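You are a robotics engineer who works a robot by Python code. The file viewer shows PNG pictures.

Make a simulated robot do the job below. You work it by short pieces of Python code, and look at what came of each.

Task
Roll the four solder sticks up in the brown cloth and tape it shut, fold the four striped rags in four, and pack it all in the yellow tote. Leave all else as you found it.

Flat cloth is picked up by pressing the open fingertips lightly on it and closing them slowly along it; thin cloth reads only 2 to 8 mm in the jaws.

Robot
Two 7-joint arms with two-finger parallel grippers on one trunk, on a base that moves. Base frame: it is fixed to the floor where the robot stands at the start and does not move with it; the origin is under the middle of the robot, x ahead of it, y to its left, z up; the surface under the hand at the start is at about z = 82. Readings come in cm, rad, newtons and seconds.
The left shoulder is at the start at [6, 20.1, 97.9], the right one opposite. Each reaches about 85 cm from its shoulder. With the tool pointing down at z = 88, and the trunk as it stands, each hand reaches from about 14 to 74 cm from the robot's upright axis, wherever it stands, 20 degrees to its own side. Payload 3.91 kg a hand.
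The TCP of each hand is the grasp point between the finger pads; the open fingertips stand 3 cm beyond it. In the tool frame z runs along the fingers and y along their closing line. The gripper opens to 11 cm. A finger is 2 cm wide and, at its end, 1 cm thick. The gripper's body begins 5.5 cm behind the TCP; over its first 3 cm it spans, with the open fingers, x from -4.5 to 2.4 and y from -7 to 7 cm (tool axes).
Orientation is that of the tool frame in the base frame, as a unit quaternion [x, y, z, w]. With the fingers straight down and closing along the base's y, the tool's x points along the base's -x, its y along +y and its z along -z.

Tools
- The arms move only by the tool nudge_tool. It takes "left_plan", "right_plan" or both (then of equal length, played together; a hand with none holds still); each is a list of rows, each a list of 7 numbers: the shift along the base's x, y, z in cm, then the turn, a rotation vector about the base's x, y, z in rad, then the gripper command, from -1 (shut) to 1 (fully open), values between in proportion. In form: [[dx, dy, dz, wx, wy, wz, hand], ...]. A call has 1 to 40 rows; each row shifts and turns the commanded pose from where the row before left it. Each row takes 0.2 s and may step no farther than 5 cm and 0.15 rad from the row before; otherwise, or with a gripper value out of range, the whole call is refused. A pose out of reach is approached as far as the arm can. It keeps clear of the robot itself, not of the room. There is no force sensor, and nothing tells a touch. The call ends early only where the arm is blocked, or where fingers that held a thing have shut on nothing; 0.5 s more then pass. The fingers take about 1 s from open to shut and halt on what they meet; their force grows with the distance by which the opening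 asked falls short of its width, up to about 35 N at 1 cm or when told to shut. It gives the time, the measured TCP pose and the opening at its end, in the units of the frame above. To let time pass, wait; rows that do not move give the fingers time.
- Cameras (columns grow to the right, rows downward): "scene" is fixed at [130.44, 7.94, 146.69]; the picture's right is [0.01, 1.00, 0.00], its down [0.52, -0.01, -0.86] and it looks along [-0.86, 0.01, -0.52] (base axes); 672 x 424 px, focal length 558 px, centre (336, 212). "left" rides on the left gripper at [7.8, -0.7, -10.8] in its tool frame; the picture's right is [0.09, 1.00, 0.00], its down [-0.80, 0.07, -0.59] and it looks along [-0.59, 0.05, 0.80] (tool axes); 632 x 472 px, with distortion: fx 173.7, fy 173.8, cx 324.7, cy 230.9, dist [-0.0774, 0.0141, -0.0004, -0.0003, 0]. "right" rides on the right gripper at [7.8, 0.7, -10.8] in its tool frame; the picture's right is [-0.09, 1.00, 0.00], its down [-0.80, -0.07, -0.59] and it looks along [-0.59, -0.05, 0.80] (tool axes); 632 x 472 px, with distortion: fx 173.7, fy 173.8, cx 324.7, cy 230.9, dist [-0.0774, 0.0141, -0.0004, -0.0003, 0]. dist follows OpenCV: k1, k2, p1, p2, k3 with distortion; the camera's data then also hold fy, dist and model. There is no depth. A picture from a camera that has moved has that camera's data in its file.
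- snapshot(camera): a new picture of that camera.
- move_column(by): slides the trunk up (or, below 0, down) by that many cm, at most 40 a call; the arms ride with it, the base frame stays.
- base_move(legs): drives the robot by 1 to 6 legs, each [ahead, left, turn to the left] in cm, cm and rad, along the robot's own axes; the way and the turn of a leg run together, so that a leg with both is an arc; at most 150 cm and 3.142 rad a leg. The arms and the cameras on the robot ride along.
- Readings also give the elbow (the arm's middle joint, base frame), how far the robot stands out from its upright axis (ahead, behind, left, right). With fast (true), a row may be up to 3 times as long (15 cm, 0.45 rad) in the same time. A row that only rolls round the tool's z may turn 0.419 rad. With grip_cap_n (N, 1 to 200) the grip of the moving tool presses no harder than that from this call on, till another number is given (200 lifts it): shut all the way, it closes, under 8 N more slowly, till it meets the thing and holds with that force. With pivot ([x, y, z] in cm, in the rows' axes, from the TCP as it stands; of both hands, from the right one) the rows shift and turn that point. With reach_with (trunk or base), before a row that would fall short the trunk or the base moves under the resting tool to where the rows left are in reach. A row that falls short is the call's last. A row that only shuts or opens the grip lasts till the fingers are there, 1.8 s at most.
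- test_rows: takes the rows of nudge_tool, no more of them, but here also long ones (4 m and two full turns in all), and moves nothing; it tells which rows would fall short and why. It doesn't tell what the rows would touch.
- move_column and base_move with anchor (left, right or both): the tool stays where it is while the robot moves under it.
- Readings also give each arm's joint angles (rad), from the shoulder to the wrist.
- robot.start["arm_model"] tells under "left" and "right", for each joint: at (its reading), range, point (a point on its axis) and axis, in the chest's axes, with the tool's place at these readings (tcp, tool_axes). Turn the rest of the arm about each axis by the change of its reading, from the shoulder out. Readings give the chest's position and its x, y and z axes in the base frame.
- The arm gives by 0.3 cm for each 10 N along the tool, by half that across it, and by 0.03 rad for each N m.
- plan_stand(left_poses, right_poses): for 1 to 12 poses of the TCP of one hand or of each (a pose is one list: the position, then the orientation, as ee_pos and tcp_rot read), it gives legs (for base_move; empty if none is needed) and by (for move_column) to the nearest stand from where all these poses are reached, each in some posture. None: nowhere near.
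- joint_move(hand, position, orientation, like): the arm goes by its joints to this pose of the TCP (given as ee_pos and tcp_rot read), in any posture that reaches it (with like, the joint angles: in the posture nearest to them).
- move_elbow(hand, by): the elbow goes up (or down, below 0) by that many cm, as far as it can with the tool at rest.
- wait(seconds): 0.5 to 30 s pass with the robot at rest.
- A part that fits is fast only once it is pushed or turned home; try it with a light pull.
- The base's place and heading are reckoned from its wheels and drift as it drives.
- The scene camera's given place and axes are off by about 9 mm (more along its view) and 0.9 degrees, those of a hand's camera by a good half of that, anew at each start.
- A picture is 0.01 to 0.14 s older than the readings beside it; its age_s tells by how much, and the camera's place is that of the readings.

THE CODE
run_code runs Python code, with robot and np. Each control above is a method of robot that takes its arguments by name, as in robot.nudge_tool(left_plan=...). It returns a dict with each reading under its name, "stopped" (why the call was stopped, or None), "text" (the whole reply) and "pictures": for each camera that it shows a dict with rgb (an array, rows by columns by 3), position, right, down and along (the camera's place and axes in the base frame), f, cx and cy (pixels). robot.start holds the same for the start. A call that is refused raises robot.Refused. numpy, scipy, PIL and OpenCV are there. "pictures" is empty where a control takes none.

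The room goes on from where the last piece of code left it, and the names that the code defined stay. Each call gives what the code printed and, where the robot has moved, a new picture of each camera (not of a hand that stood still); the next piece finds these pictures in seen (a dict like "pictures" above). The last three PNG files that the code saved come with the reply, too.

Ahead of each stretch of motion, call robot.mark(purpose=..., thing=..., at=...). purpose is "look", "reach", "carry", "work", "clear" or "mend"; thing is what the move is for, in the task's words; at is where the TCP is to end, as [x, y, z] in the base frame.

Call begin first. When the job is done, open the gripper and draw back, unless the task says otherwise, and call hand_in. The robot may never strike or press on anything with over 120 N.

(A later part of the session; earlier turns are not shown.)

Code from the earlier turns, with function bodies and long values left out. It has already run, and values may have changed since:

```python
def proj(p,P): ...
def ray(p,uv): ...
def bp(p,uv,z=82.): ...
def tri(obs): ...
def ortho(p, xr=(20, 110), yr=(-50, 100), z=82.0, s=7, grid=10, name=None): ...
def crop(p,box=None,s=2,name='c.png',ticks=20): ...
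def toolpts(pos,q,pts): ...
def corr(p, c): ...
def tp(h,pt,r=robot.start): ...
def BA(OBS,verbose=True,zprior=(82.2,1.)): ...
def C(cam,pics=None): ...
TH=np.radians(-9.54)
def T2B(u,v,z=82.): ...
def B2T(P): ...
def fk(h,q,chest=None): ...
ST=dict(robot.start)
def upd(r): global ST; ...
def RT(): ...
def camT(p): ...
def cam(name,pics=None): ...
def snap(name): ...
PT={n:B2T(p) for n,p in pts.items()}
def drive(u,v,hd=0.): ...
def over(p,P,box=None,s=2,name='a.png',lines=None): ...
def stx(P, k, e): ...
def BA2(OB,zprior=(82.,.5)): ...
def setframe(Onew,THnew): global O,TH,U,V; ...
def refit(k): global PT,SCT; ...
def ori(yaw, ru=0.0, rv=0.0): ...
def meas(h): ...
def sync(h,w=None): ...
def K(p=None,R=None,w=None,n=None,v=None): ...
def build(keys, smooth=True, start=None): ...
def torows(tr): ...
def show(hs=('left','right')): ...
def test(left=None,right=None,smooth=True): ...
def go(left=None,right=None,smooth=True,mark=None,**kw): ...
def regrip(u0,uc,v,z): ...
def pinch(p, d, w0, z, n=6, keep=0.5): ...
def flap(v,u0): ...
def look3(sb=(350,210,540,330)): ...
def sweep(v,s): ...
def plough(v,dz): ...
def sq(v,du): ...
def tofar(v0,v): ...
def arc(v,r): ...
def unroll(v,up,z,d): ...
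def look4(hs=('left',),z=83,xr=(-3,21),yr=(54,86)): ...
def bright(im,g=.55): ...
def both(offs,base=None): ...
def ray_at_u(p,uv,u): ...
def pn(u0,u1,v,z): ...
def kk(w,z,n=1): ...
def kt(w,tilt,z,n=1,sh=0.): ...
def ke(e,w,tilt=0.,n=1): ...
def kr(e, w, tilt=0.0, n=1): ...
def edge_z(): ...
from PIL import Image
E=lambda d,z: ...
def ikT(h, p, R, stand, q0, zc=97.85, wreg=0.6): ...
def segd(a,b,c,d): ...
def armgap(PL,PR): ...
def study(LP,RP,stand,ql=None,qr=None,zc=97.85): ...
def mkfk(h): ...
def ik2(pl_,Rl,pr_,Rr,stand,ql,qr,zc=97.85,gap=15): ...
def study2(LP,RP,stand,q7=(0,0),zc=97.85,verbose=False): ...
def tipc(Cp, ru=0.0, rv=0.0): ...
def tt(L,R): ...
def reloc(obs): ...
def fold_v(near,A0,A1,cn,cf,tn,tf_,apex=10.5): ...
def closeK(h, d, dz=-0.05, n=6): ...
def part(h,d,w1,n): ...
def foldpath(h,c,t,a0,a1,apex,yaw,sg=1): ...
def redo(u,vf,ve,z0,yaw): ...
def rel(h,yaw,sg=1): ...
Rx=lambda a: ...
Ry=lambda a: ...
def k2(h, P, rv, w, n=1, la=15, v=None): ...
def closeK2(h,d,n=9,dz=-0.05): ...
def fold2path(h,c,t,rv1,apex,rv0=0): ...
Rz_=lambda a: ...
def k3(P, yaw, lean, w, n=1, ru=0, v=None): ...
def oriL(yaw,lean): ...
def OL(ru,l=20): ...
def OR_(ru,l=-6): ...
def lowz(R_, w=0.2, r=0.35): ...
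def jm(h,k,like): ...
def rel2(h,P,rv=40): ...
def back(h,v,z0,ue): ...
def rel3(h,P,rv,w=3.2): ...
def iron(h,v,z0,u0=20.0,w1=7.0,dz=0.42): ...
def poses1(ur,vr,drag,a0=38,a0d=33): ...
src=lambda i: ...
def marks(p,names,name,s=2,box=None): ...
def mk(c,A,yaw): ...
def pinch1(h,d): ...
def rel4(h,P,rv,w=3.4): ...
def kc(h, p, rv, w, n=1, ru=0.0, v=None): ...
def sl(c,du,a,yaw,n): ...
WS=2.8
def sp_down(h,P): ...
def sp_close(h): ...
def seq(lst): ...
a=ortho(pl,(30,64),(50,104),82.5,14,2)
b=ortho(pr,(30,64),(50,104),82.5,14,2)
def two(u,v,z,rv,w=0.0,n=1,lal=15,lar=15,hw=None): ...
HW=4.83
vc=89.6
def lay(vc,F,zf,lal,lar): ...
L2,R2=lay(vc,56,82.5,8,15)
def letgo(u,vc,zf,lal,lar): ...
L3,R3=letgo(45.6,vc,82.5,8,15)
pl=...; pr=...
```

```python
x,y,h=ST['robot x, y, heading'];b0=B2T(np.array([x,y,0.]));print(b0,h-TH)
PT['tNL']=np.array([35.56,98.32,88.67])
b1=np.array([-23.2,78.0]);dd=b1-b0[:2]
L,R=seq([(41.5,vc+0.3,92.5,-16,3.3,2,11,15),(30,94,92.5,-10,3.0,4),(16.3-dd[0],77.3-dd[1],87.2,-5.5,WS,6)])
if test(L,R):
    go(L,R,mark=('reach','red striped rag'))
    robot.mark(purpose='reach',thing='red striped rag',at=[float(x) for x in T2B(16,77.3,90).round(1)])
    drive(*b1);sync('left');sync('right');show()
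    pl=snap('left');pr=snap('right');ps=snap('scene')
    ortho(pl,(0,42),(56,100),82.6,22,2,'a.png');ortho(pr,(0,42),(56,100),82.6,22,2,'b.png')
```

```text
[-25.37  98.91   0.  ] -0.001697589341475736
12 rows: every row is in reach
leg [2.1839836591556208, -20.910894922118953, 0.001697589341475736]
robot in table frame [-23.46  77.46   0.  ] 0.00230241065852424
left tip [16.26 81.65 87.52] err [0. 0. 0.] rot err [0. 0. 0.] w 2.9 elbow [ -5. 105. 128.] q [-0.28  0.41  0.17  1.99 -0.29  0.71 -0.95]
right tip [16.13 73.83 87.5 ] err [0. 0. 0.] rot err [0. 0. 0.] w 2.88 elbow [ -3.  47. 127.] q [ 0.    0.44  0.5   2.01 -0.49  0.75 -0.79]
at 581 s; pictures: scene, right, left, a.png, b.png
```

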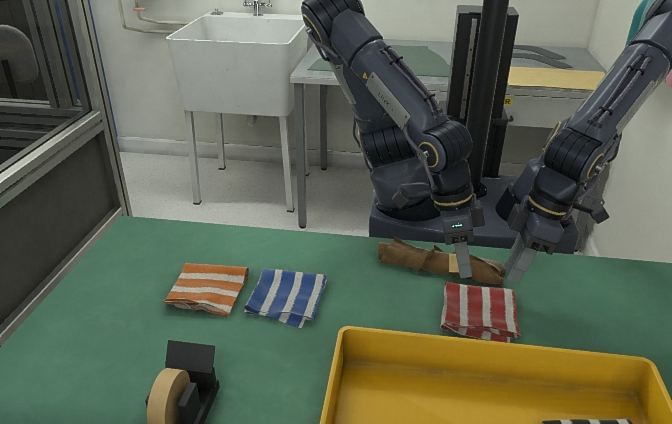

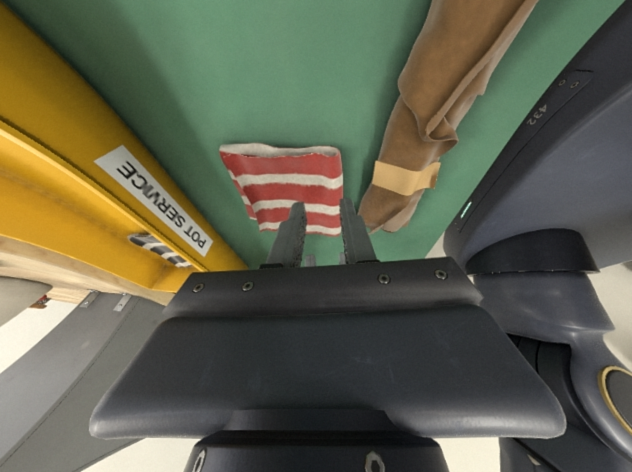

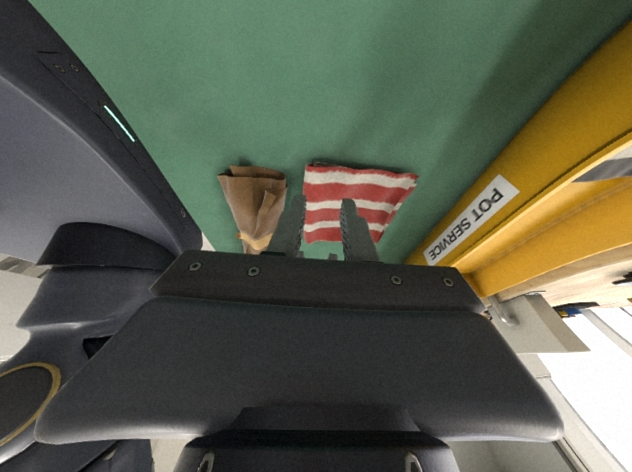

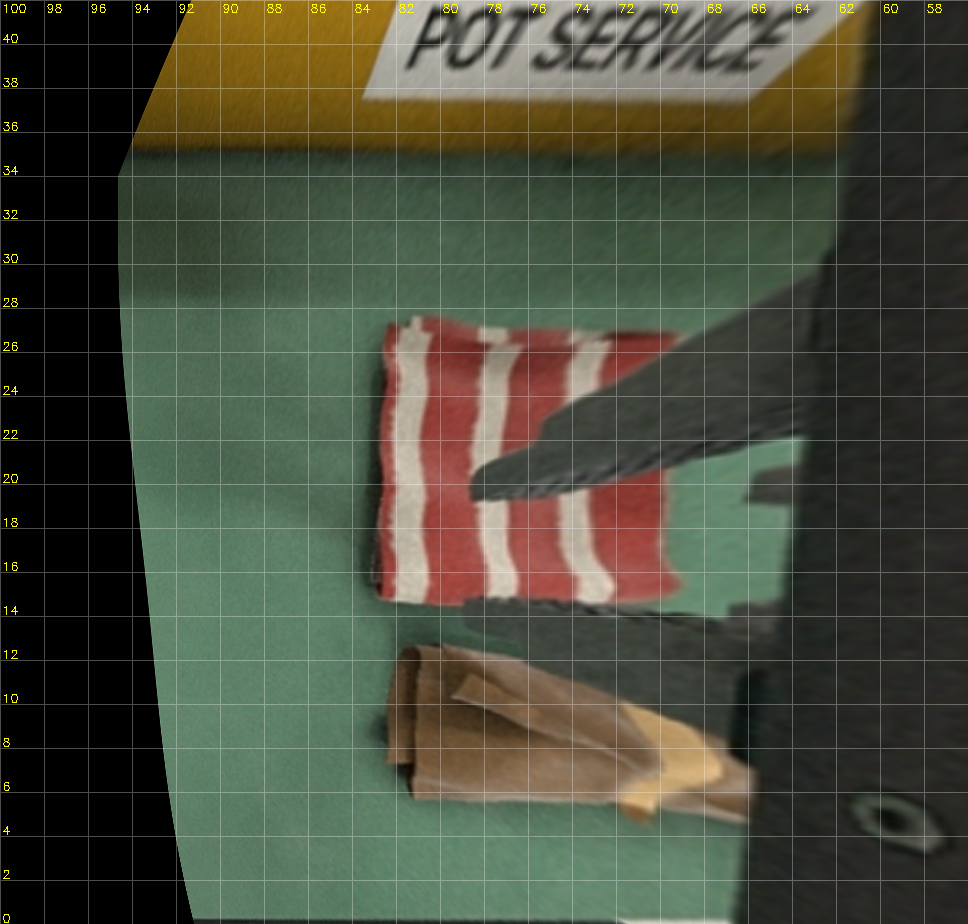

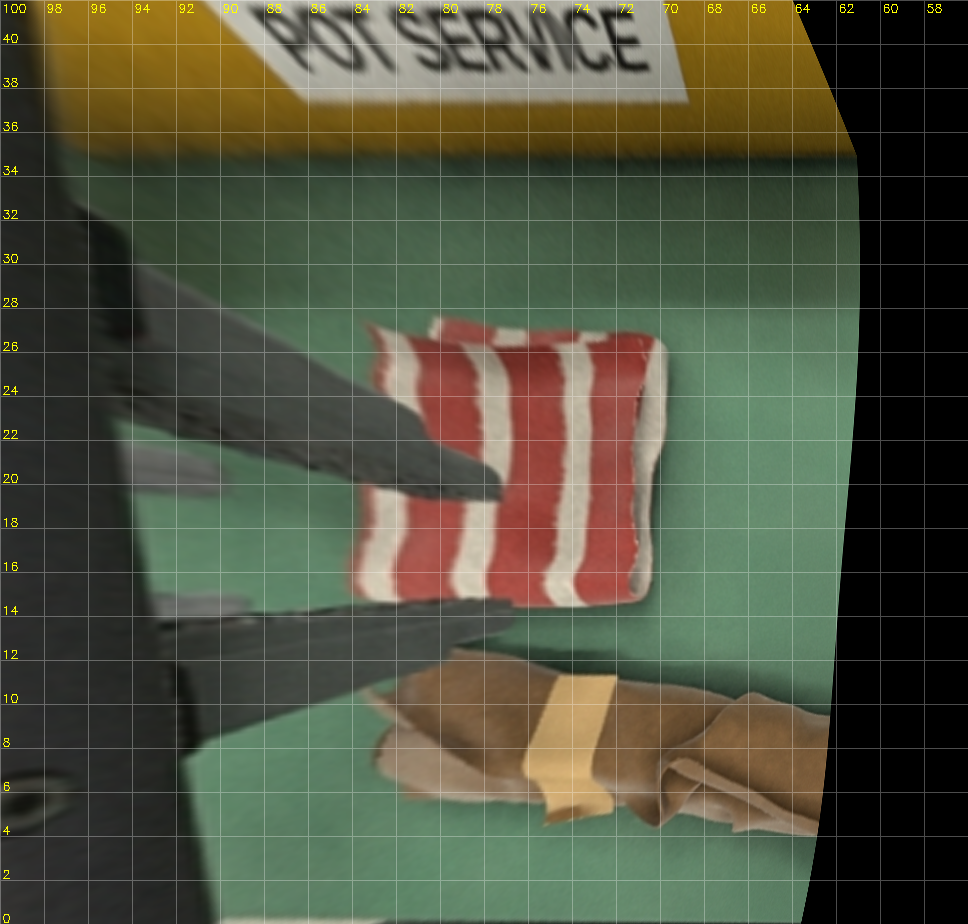

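```python
PL=[15.65,81.55];PR=[15.7,71.9]
L=sp_down('left',PL);R=sp_down('right',PR);L[0]['n']=R[0]['n']=3
L[0]['p'][0]+=0.1
go(L,R,mark=('reach','red striped rag'));show()
pl=snap('left');pr=snap('right');crop(pl,(240,150,410,250),6,'a.png',20);crop(pr,(240,150,400,250),6,'b.png',20)
```

```text
left tip [15.71 80.45 82.53] err [ 0.09 -0.13  0.19] rot err [ 0.06 -0.12  0.13] w 2.9 elbow [ -1. 103. 127.] q [-0.3   0.53  0.13  2.05 -0.36  0.54 -0.89]
right tip [15.74 72.75 82.43] err [ 0.06 -0.12  0.14] rot err [-0.17 -0.29  0.17] w 2.86 elbow [ -1.  48. 125.] q [ 0.    0.52  0.41  2.08 -0.6   0.59 -0.74]
at 583 s; pictures: scene, right, left, a.png, b.png
```

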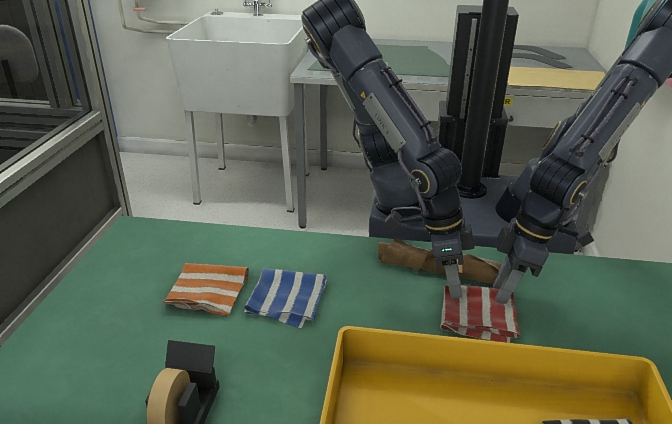

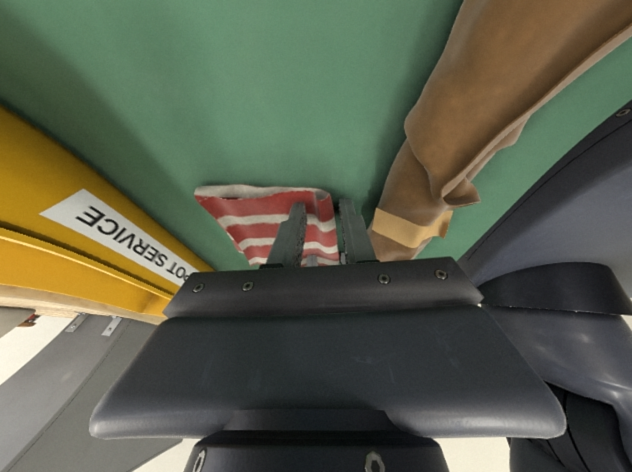

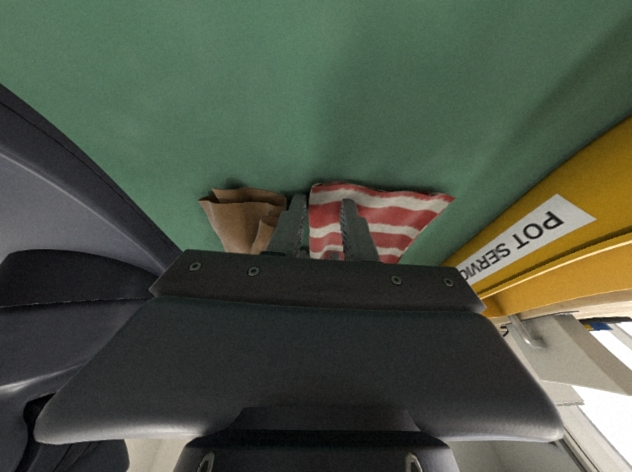

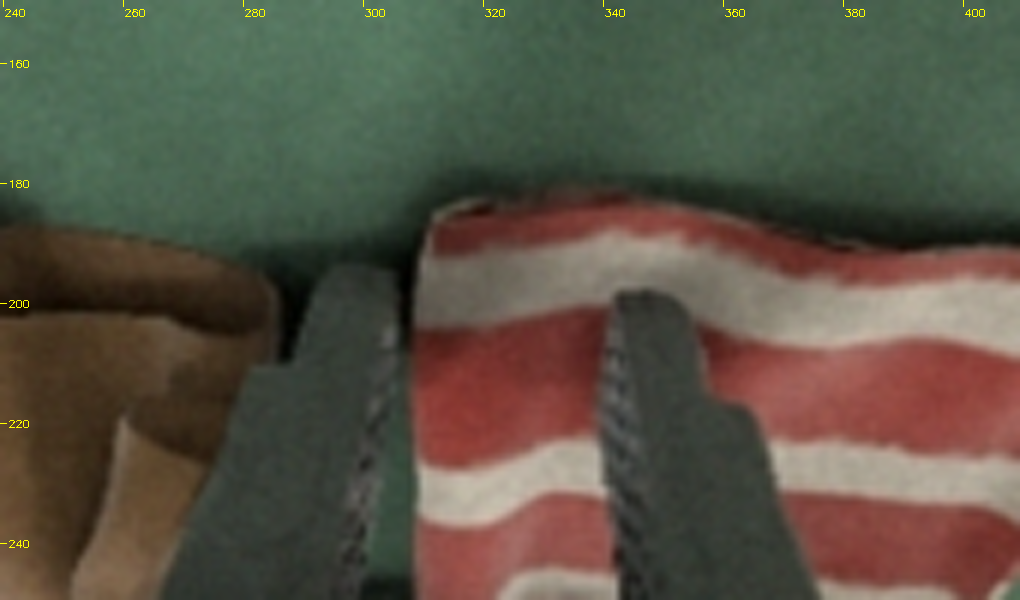

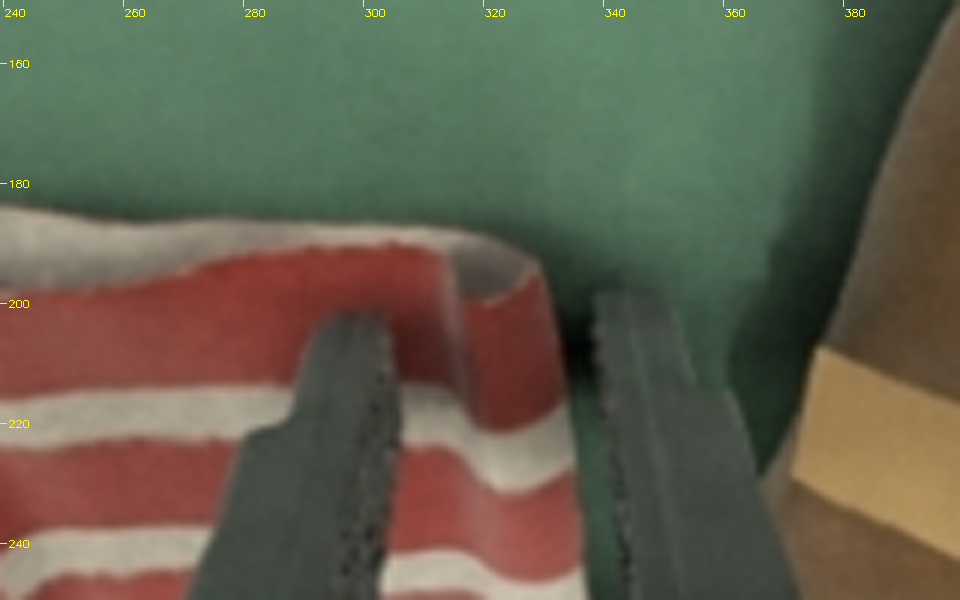

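```python
go(sp_close('left'),sp_close('right'),smooth=False,mark=('reach','red striped rag'));show()
HW=(81.55-71.9)/2;vc=76.0
L,R=seq([(18.3,76.7,85.5,-7,0,3),(22.5,76.6,94,-14,0,4),(28,76.4,101.5,-22,0,4),(41,76.1,102.5,-30,0,4),(51,vc,100,-35,0,4)])
L2,R2=lay(vc,57,82.5,15,15)
if min(ST['left_gripper_width'],ST['right_gripper_width'])>0.25 and test(L+L2,R+R2):
    go(L,R,mark=('carry','red striped rag'));show()
    pl=snap('left');pr=snap('right');ps=snap('scene')
    crop(pl,(150,40,480,300),4,'a.png',20);crop(pr,(150,40,480,300),4,'b.png',20)
    a=ortho(pl,(30,64),(50,104),89,14,2);b=ortho(pr,(30,64),(50,104),89,14,2)
    Image.fromarray(np.vstack([a,b])).save('c.png')
```

```text
left tip [16.58 80.42 82.63] err [-0.15 -0.17  0.17] rot err [-0.29  0.17 -0.01] w 0.88 elbow [ -1. 103. 127.] q [-0.28  0.55  0.14  2.02 -0.35  0.56 -0.92]
right tip [16.57 72.84 82.61] err [-0.21 -0.03  0.19] rot err [ 0.15 -0.06 -0.11] w 0.68 elbow [ -0.  48. 125.] q [ 0.01  0.54  0.42  2.05 -0.58  0.62 -0.76]
35 rows: every row is in reach
left tip [ 50.85  79.73 100.19] err [-0.   -0.13 -0.05] rot err [ 0.19  0.09 -0.09] w 0.23 elbow [  9.  98. 119.] q [-0.26  0.95  0.19  0.76 -0.45  0.92 -1.26]
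right tip [ 50.93  71.98 100.17] err [ 0.08 -0.16 -0.01] rot err [ 0.15 -0.07  0.01] w 0.45 elbow [  9.  53. 118.] q [-0.09  0.91  0.45  0.84 -0.67  0.93 -1.22]
at 589 s; pictures: scene, right, left, a.png, b.png, c.png
```

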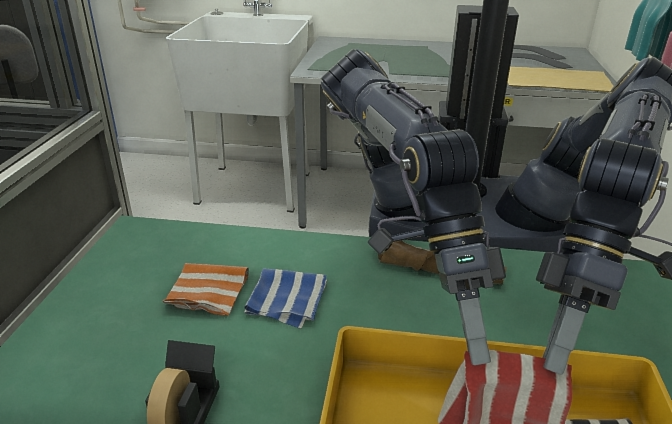

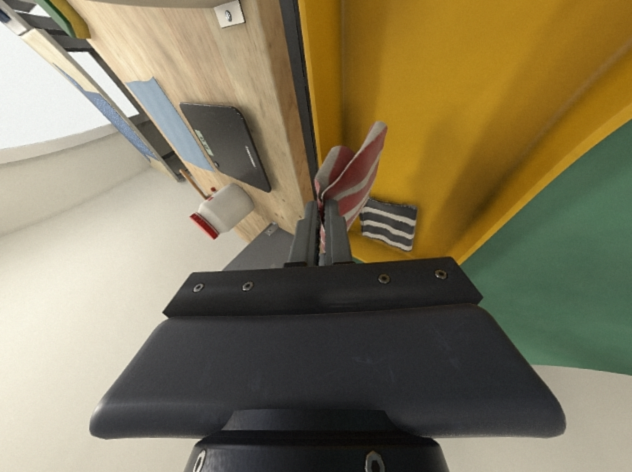

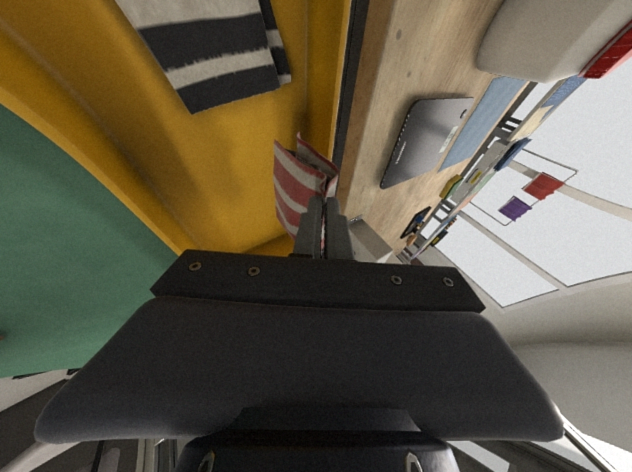

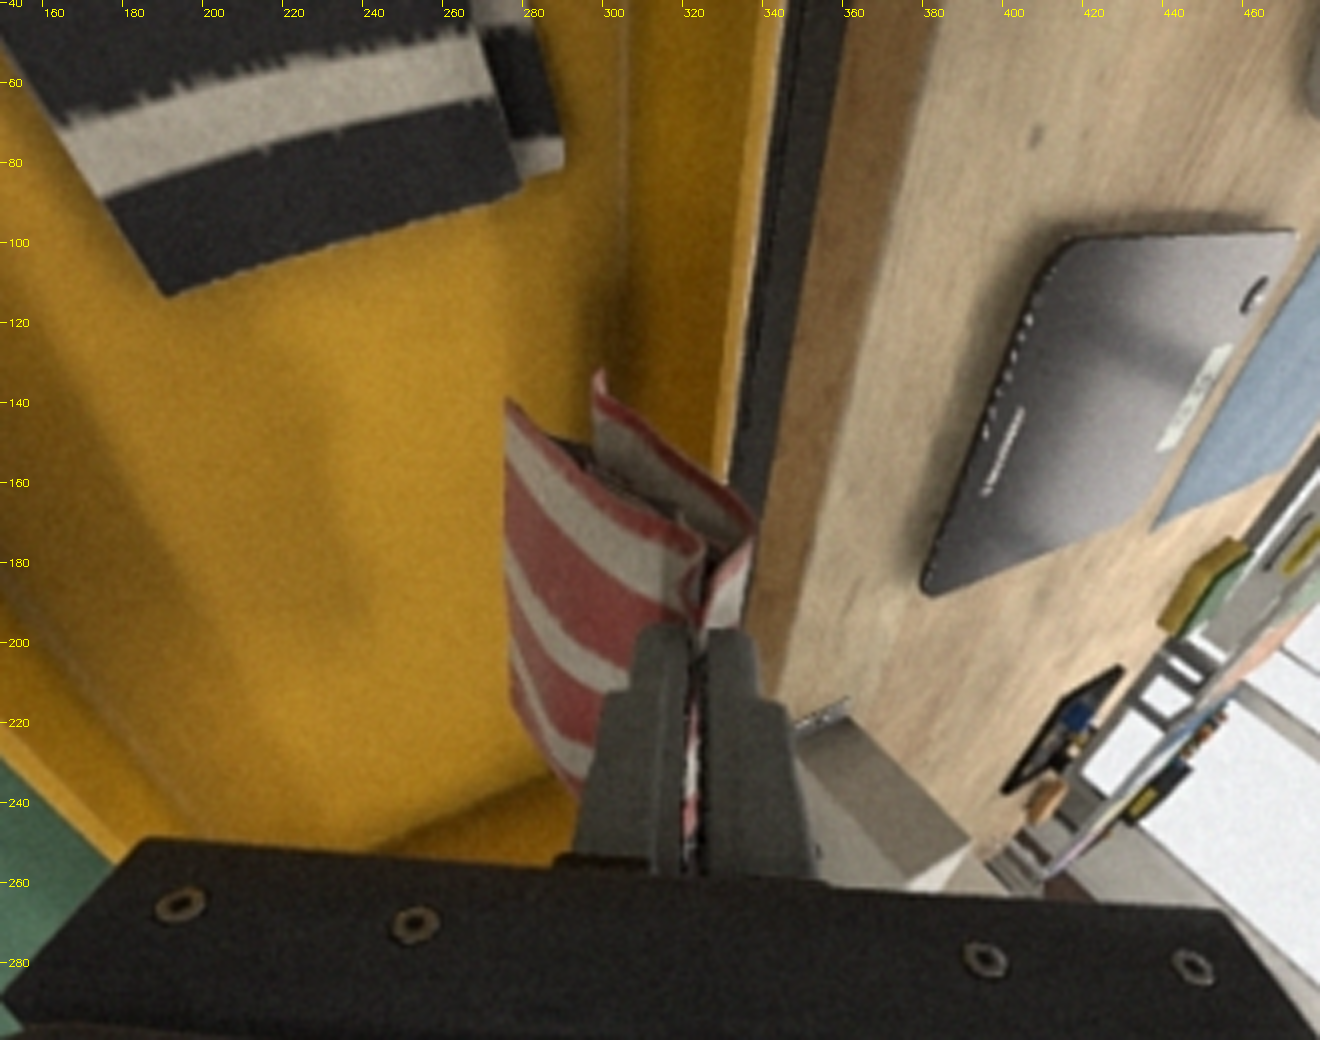

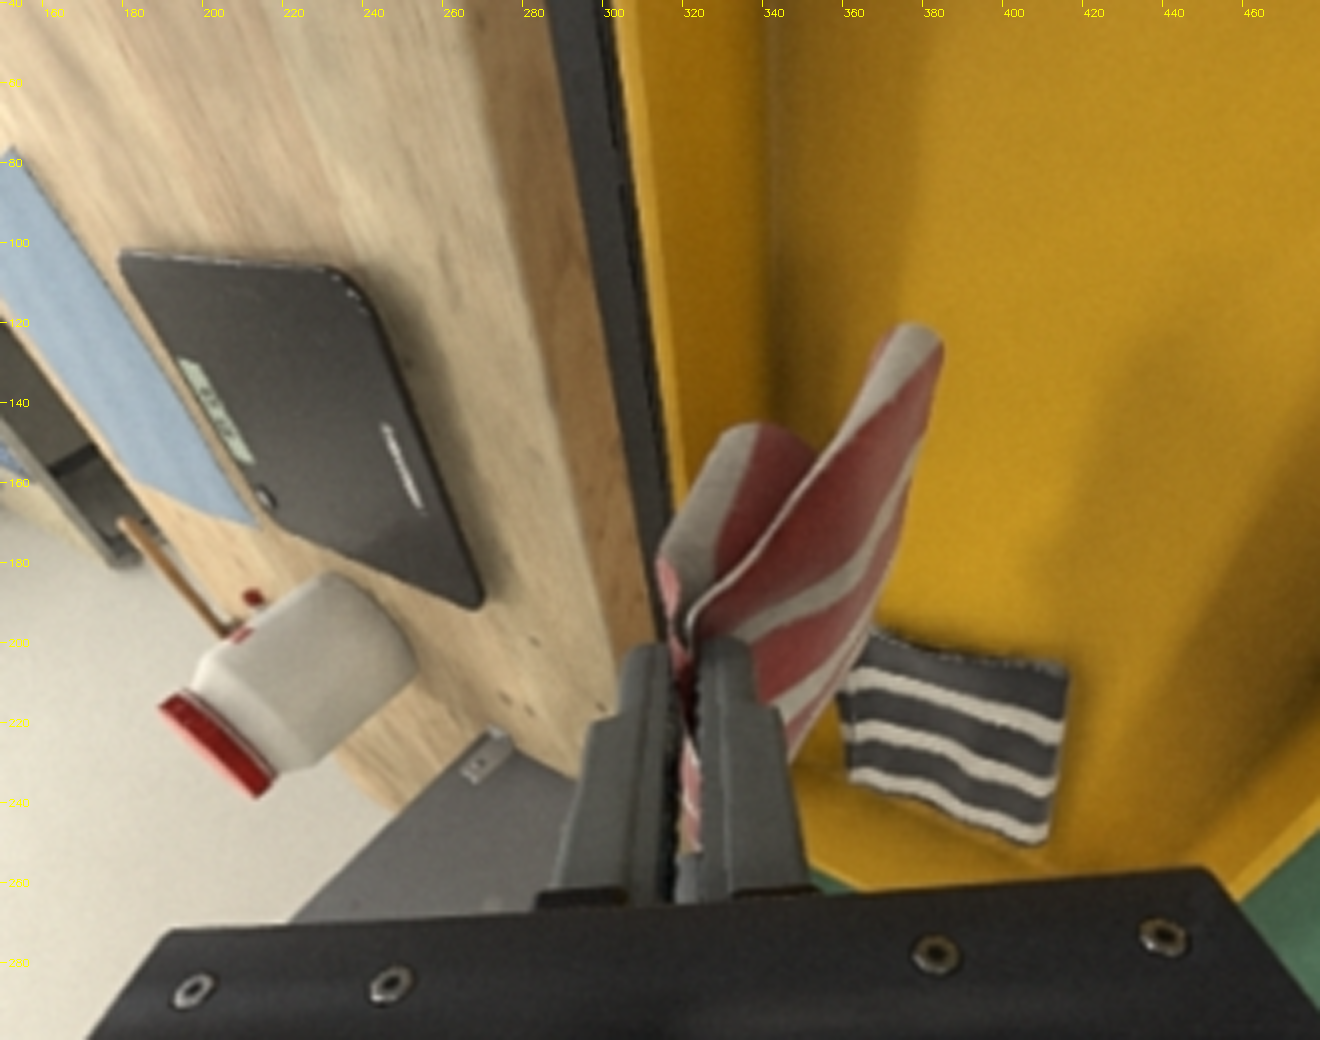

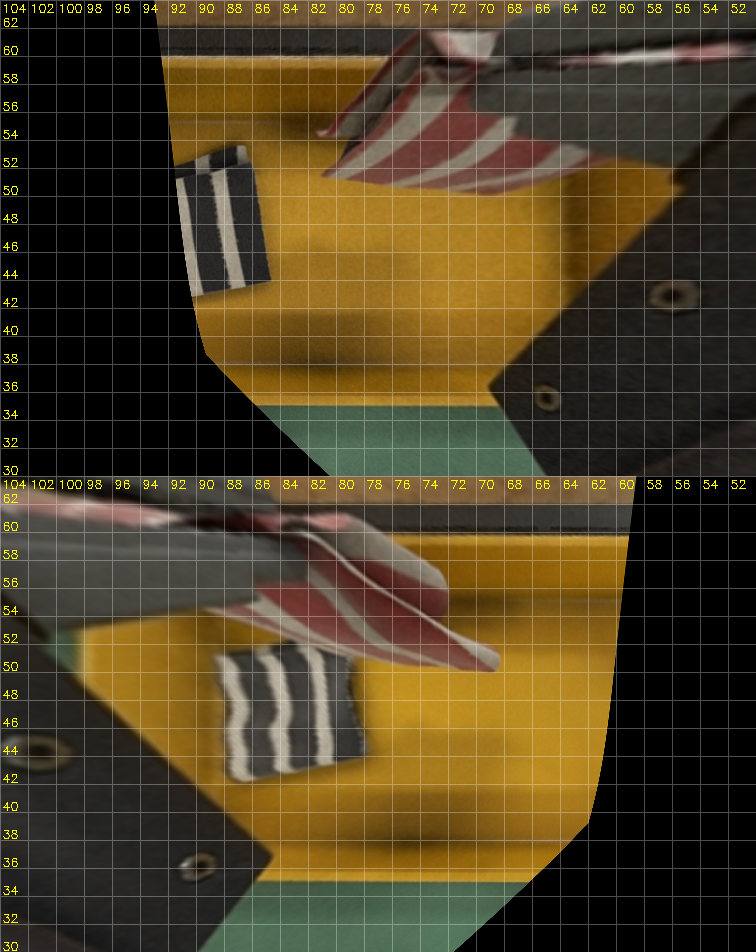

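```python
go(L2,R2,mark=('carry','red striped rag'));show()
pl=snap('left');pr=snap('right')
crop(pl,(240,120,480,290),5,'a.png',20);crop(pr,(170,120,410,290),5,'b.png',20)
```

```text
left tip [46.54 79.68 83.67] err [ 0.   -0.18 -0.06] rot err [ 0.11 -0.01 -0.  ] w 0.23 elbow [ 13.  98. 113.] q [-0.17  1.14  0.2   0.81 -0.37  1.   -1.25]
right tip [46.59 72.02 83.68] err [ 0.06 -0.12  0.01] rot err [-0.14  0.12 -0.19] w 0.47 elbow [ 13.  53. 112.] q [ 0.    1.11  0.45  0.87 -0.62  1.03 -1.2 ]
at 593 s; pictures: scene, right, left, a.png, b.png
```

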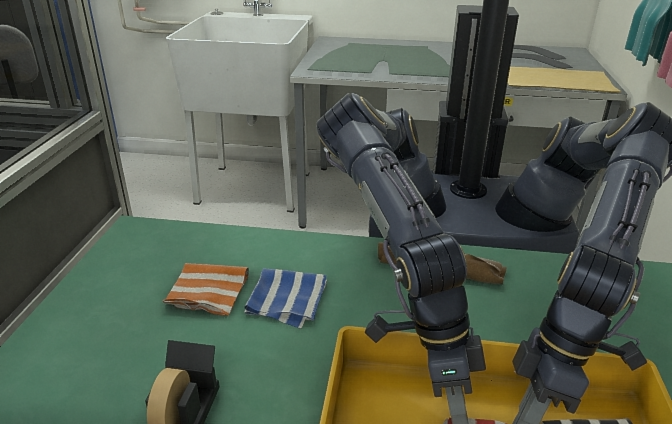

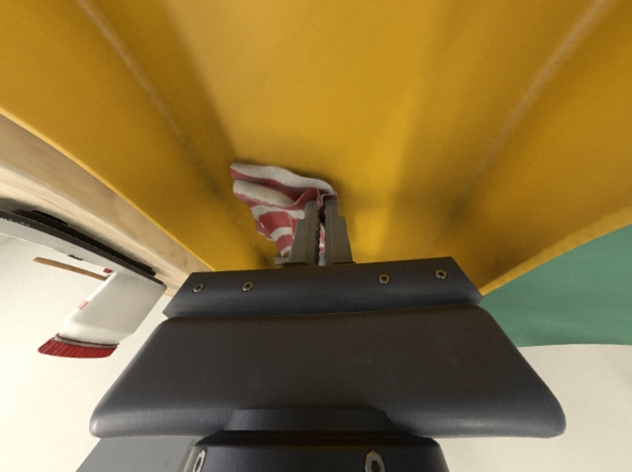

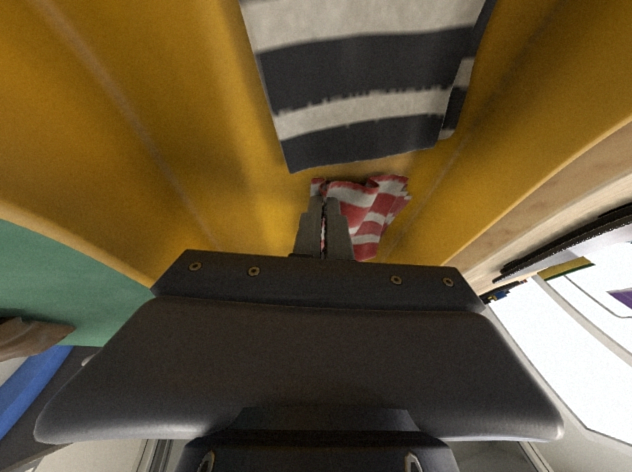

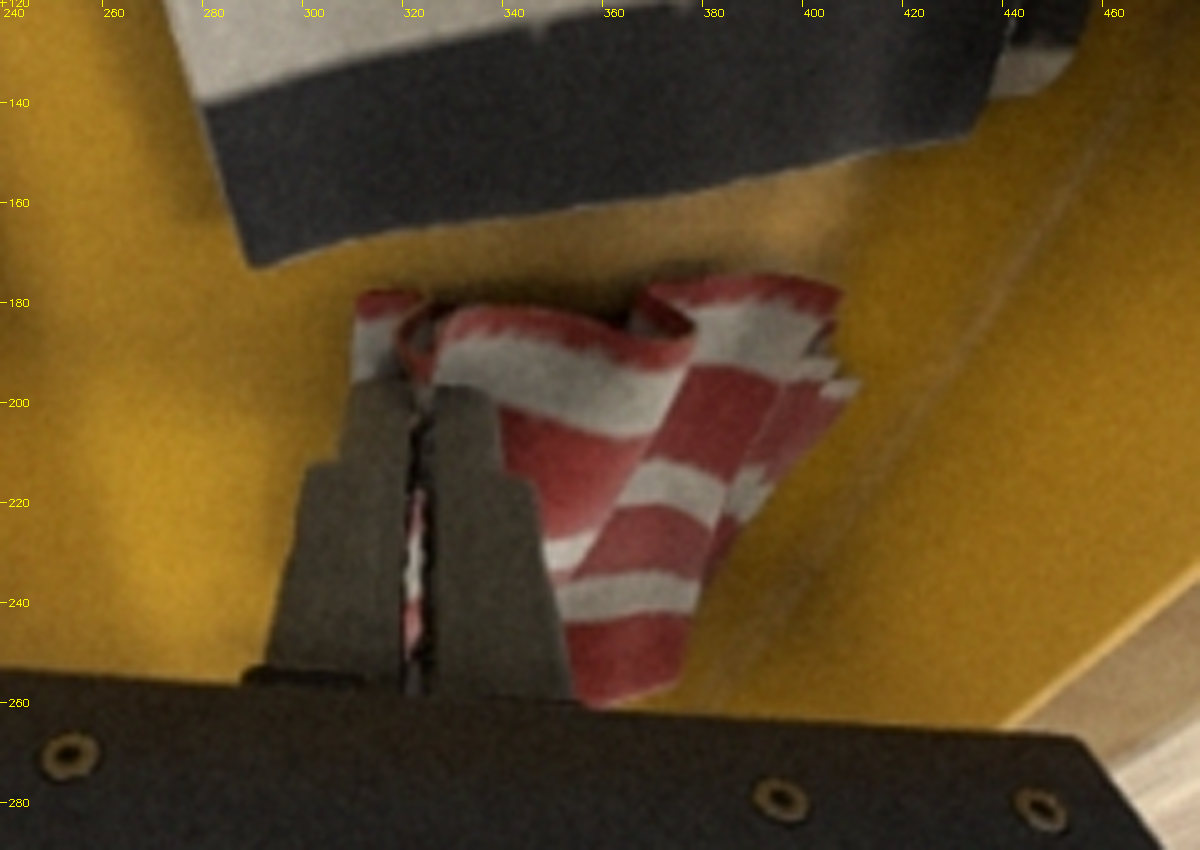

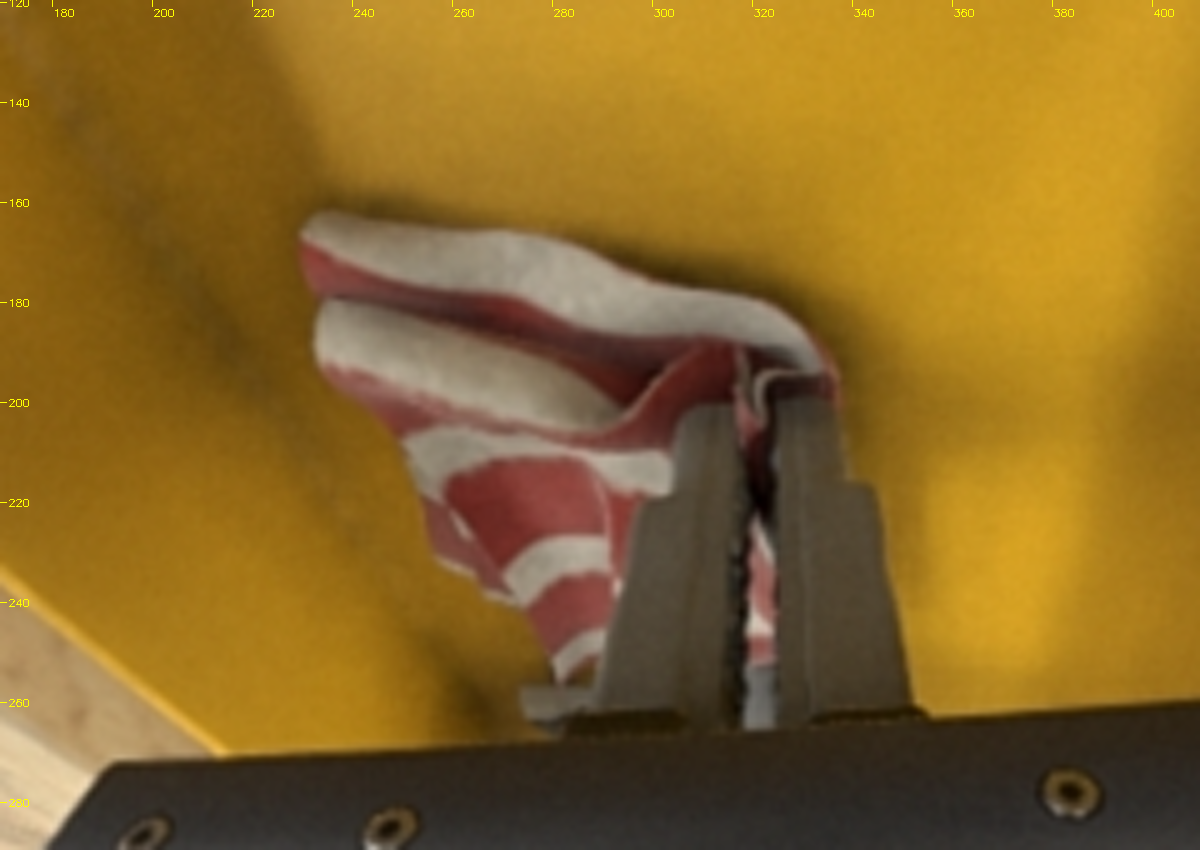

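```python
L,R=seq([(44.8,vc,83.6,-10,0,4)])
if test(L,R):
    go(L,R,mark=('carry','red striped rag'));show()
    pl=snap('left');pr=snap('right')
    crop(pl,(240,120,480,290),5,'a.png',20);crop(pr,(170,120,410,290),5,'b.png',20)
```

```text
4 rows: every row is in reach
left tip [44.83 79.7  83.85] err [ 0.07 -0.16 -0.03] rot err [ 0.32 -0.04  0.06] w 0.23 elbow [ 13.  98. 113.] q [-0.17  1.14  0.2   0.79 -0.35  1.1  -1.24]
right tip [44.76 71.93 83.77] err [ 0.   -0.21 -0.06] rot err [-0.09 -0.13  0.15] w 0.47 elbow [ 13.  53. 112.] q [ 0.    1.11  0.46  0.86 -0.59  1.12 -1.2 ]
at 597 s; pictures: scene, right, left, a.png, b.png
```

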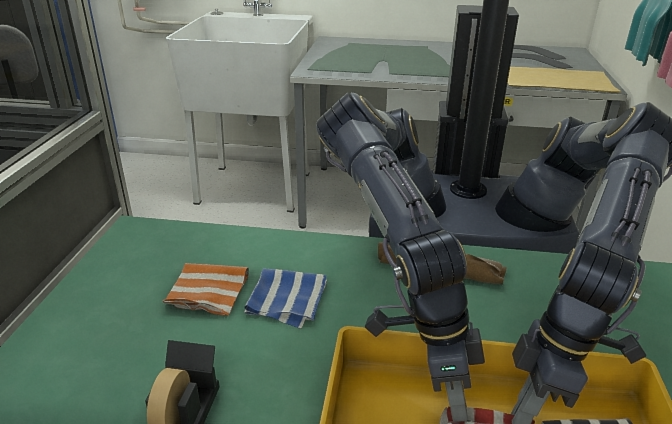

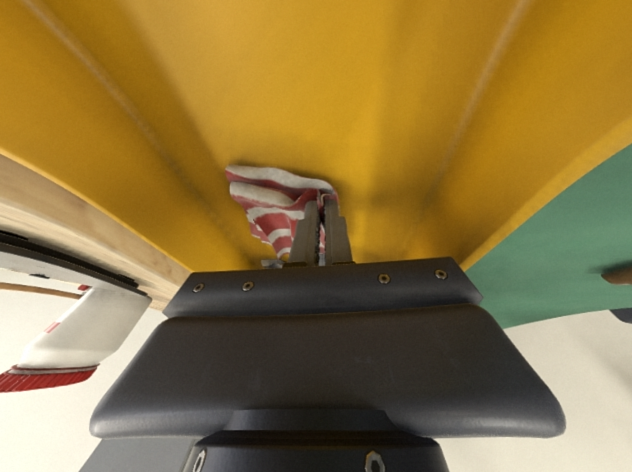

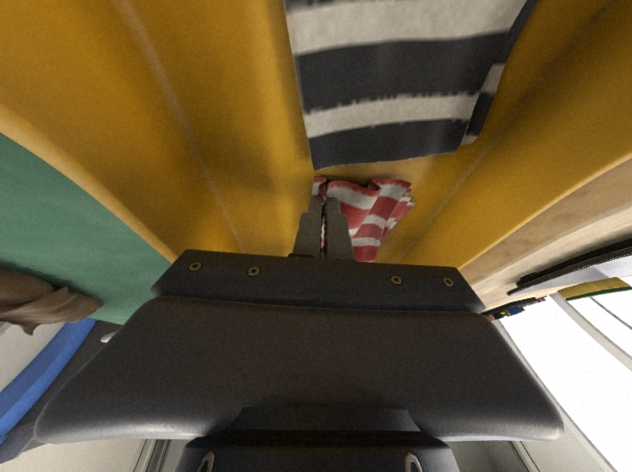

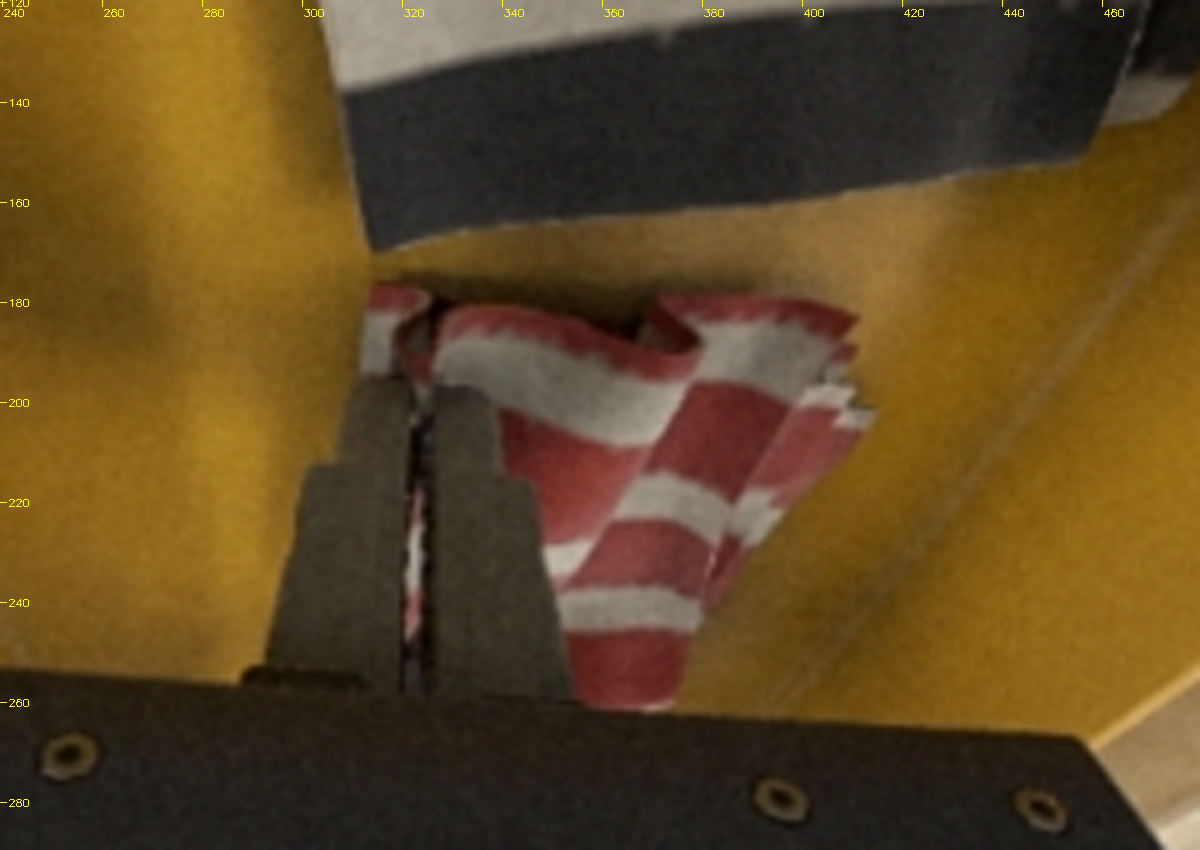

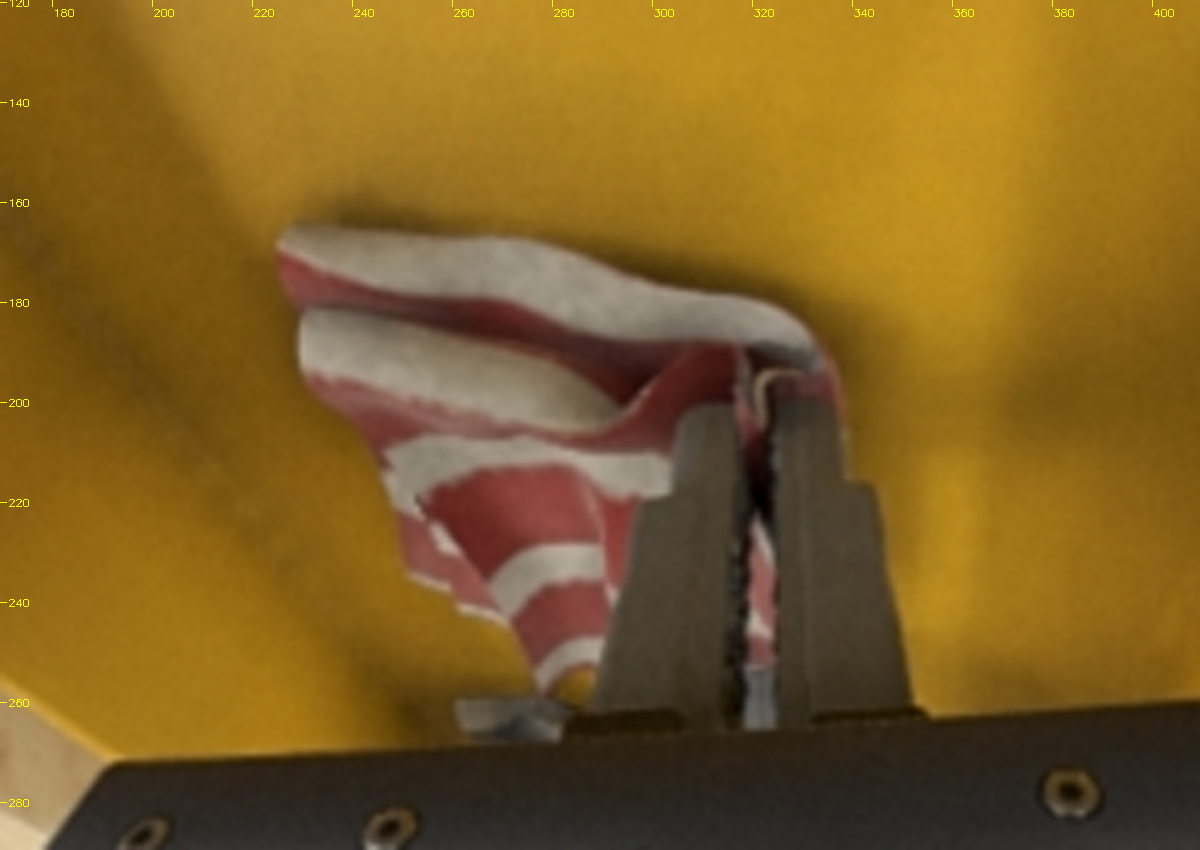

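```python
L3,R3=seq([(43.3,vc,83.8,-6,3.5,4),(43.3,vc,83.8,-6,3.5,1),(43.0,vc,88.5,-10,3.5,3)])
if test(L3,R3,False):
    go(L3,R3,smooth=False,mark=('clear','red striped rag'));show()
    pl=snap('left');pr=snap('right');ps=snap('scene')
    crop(pl,(260,120,440,270),6,'a.png',20);crop(pr,(200,110,380,260),6,'b.png',20)
    a=ortho(pl,(38,60),(66,88),83.2,26,1);b=ortho(pr,(38,60),(66,88),83.2,26,1);Image.fromarray(np.hstack([a,b])).save('c.png')
```

```text
8 rows: every row is in reach
left tip [42.98 79.66 88.77] err [ 0.03 -0.2  -0.02] rot err [-0.17 -0.07  0.1 ] w 3.49 elbow [ 11.  99. 116.] q [-0.2   1.03  0.21  0.85 -0.34  1.15 -1.21]
right tip [42.99 71.92 88.6 ] err [ 0.03 -0.22 -0.12] rot err [-0.07  0.06 -0.07] w 3.46 elbow [ 11.  52. 115.] q [-0.02  1.    0.47  0.92 -0.56  1.17 -1.17]
at 599 s; pictures: scene, right, left, a.png, b.png, c.png
```

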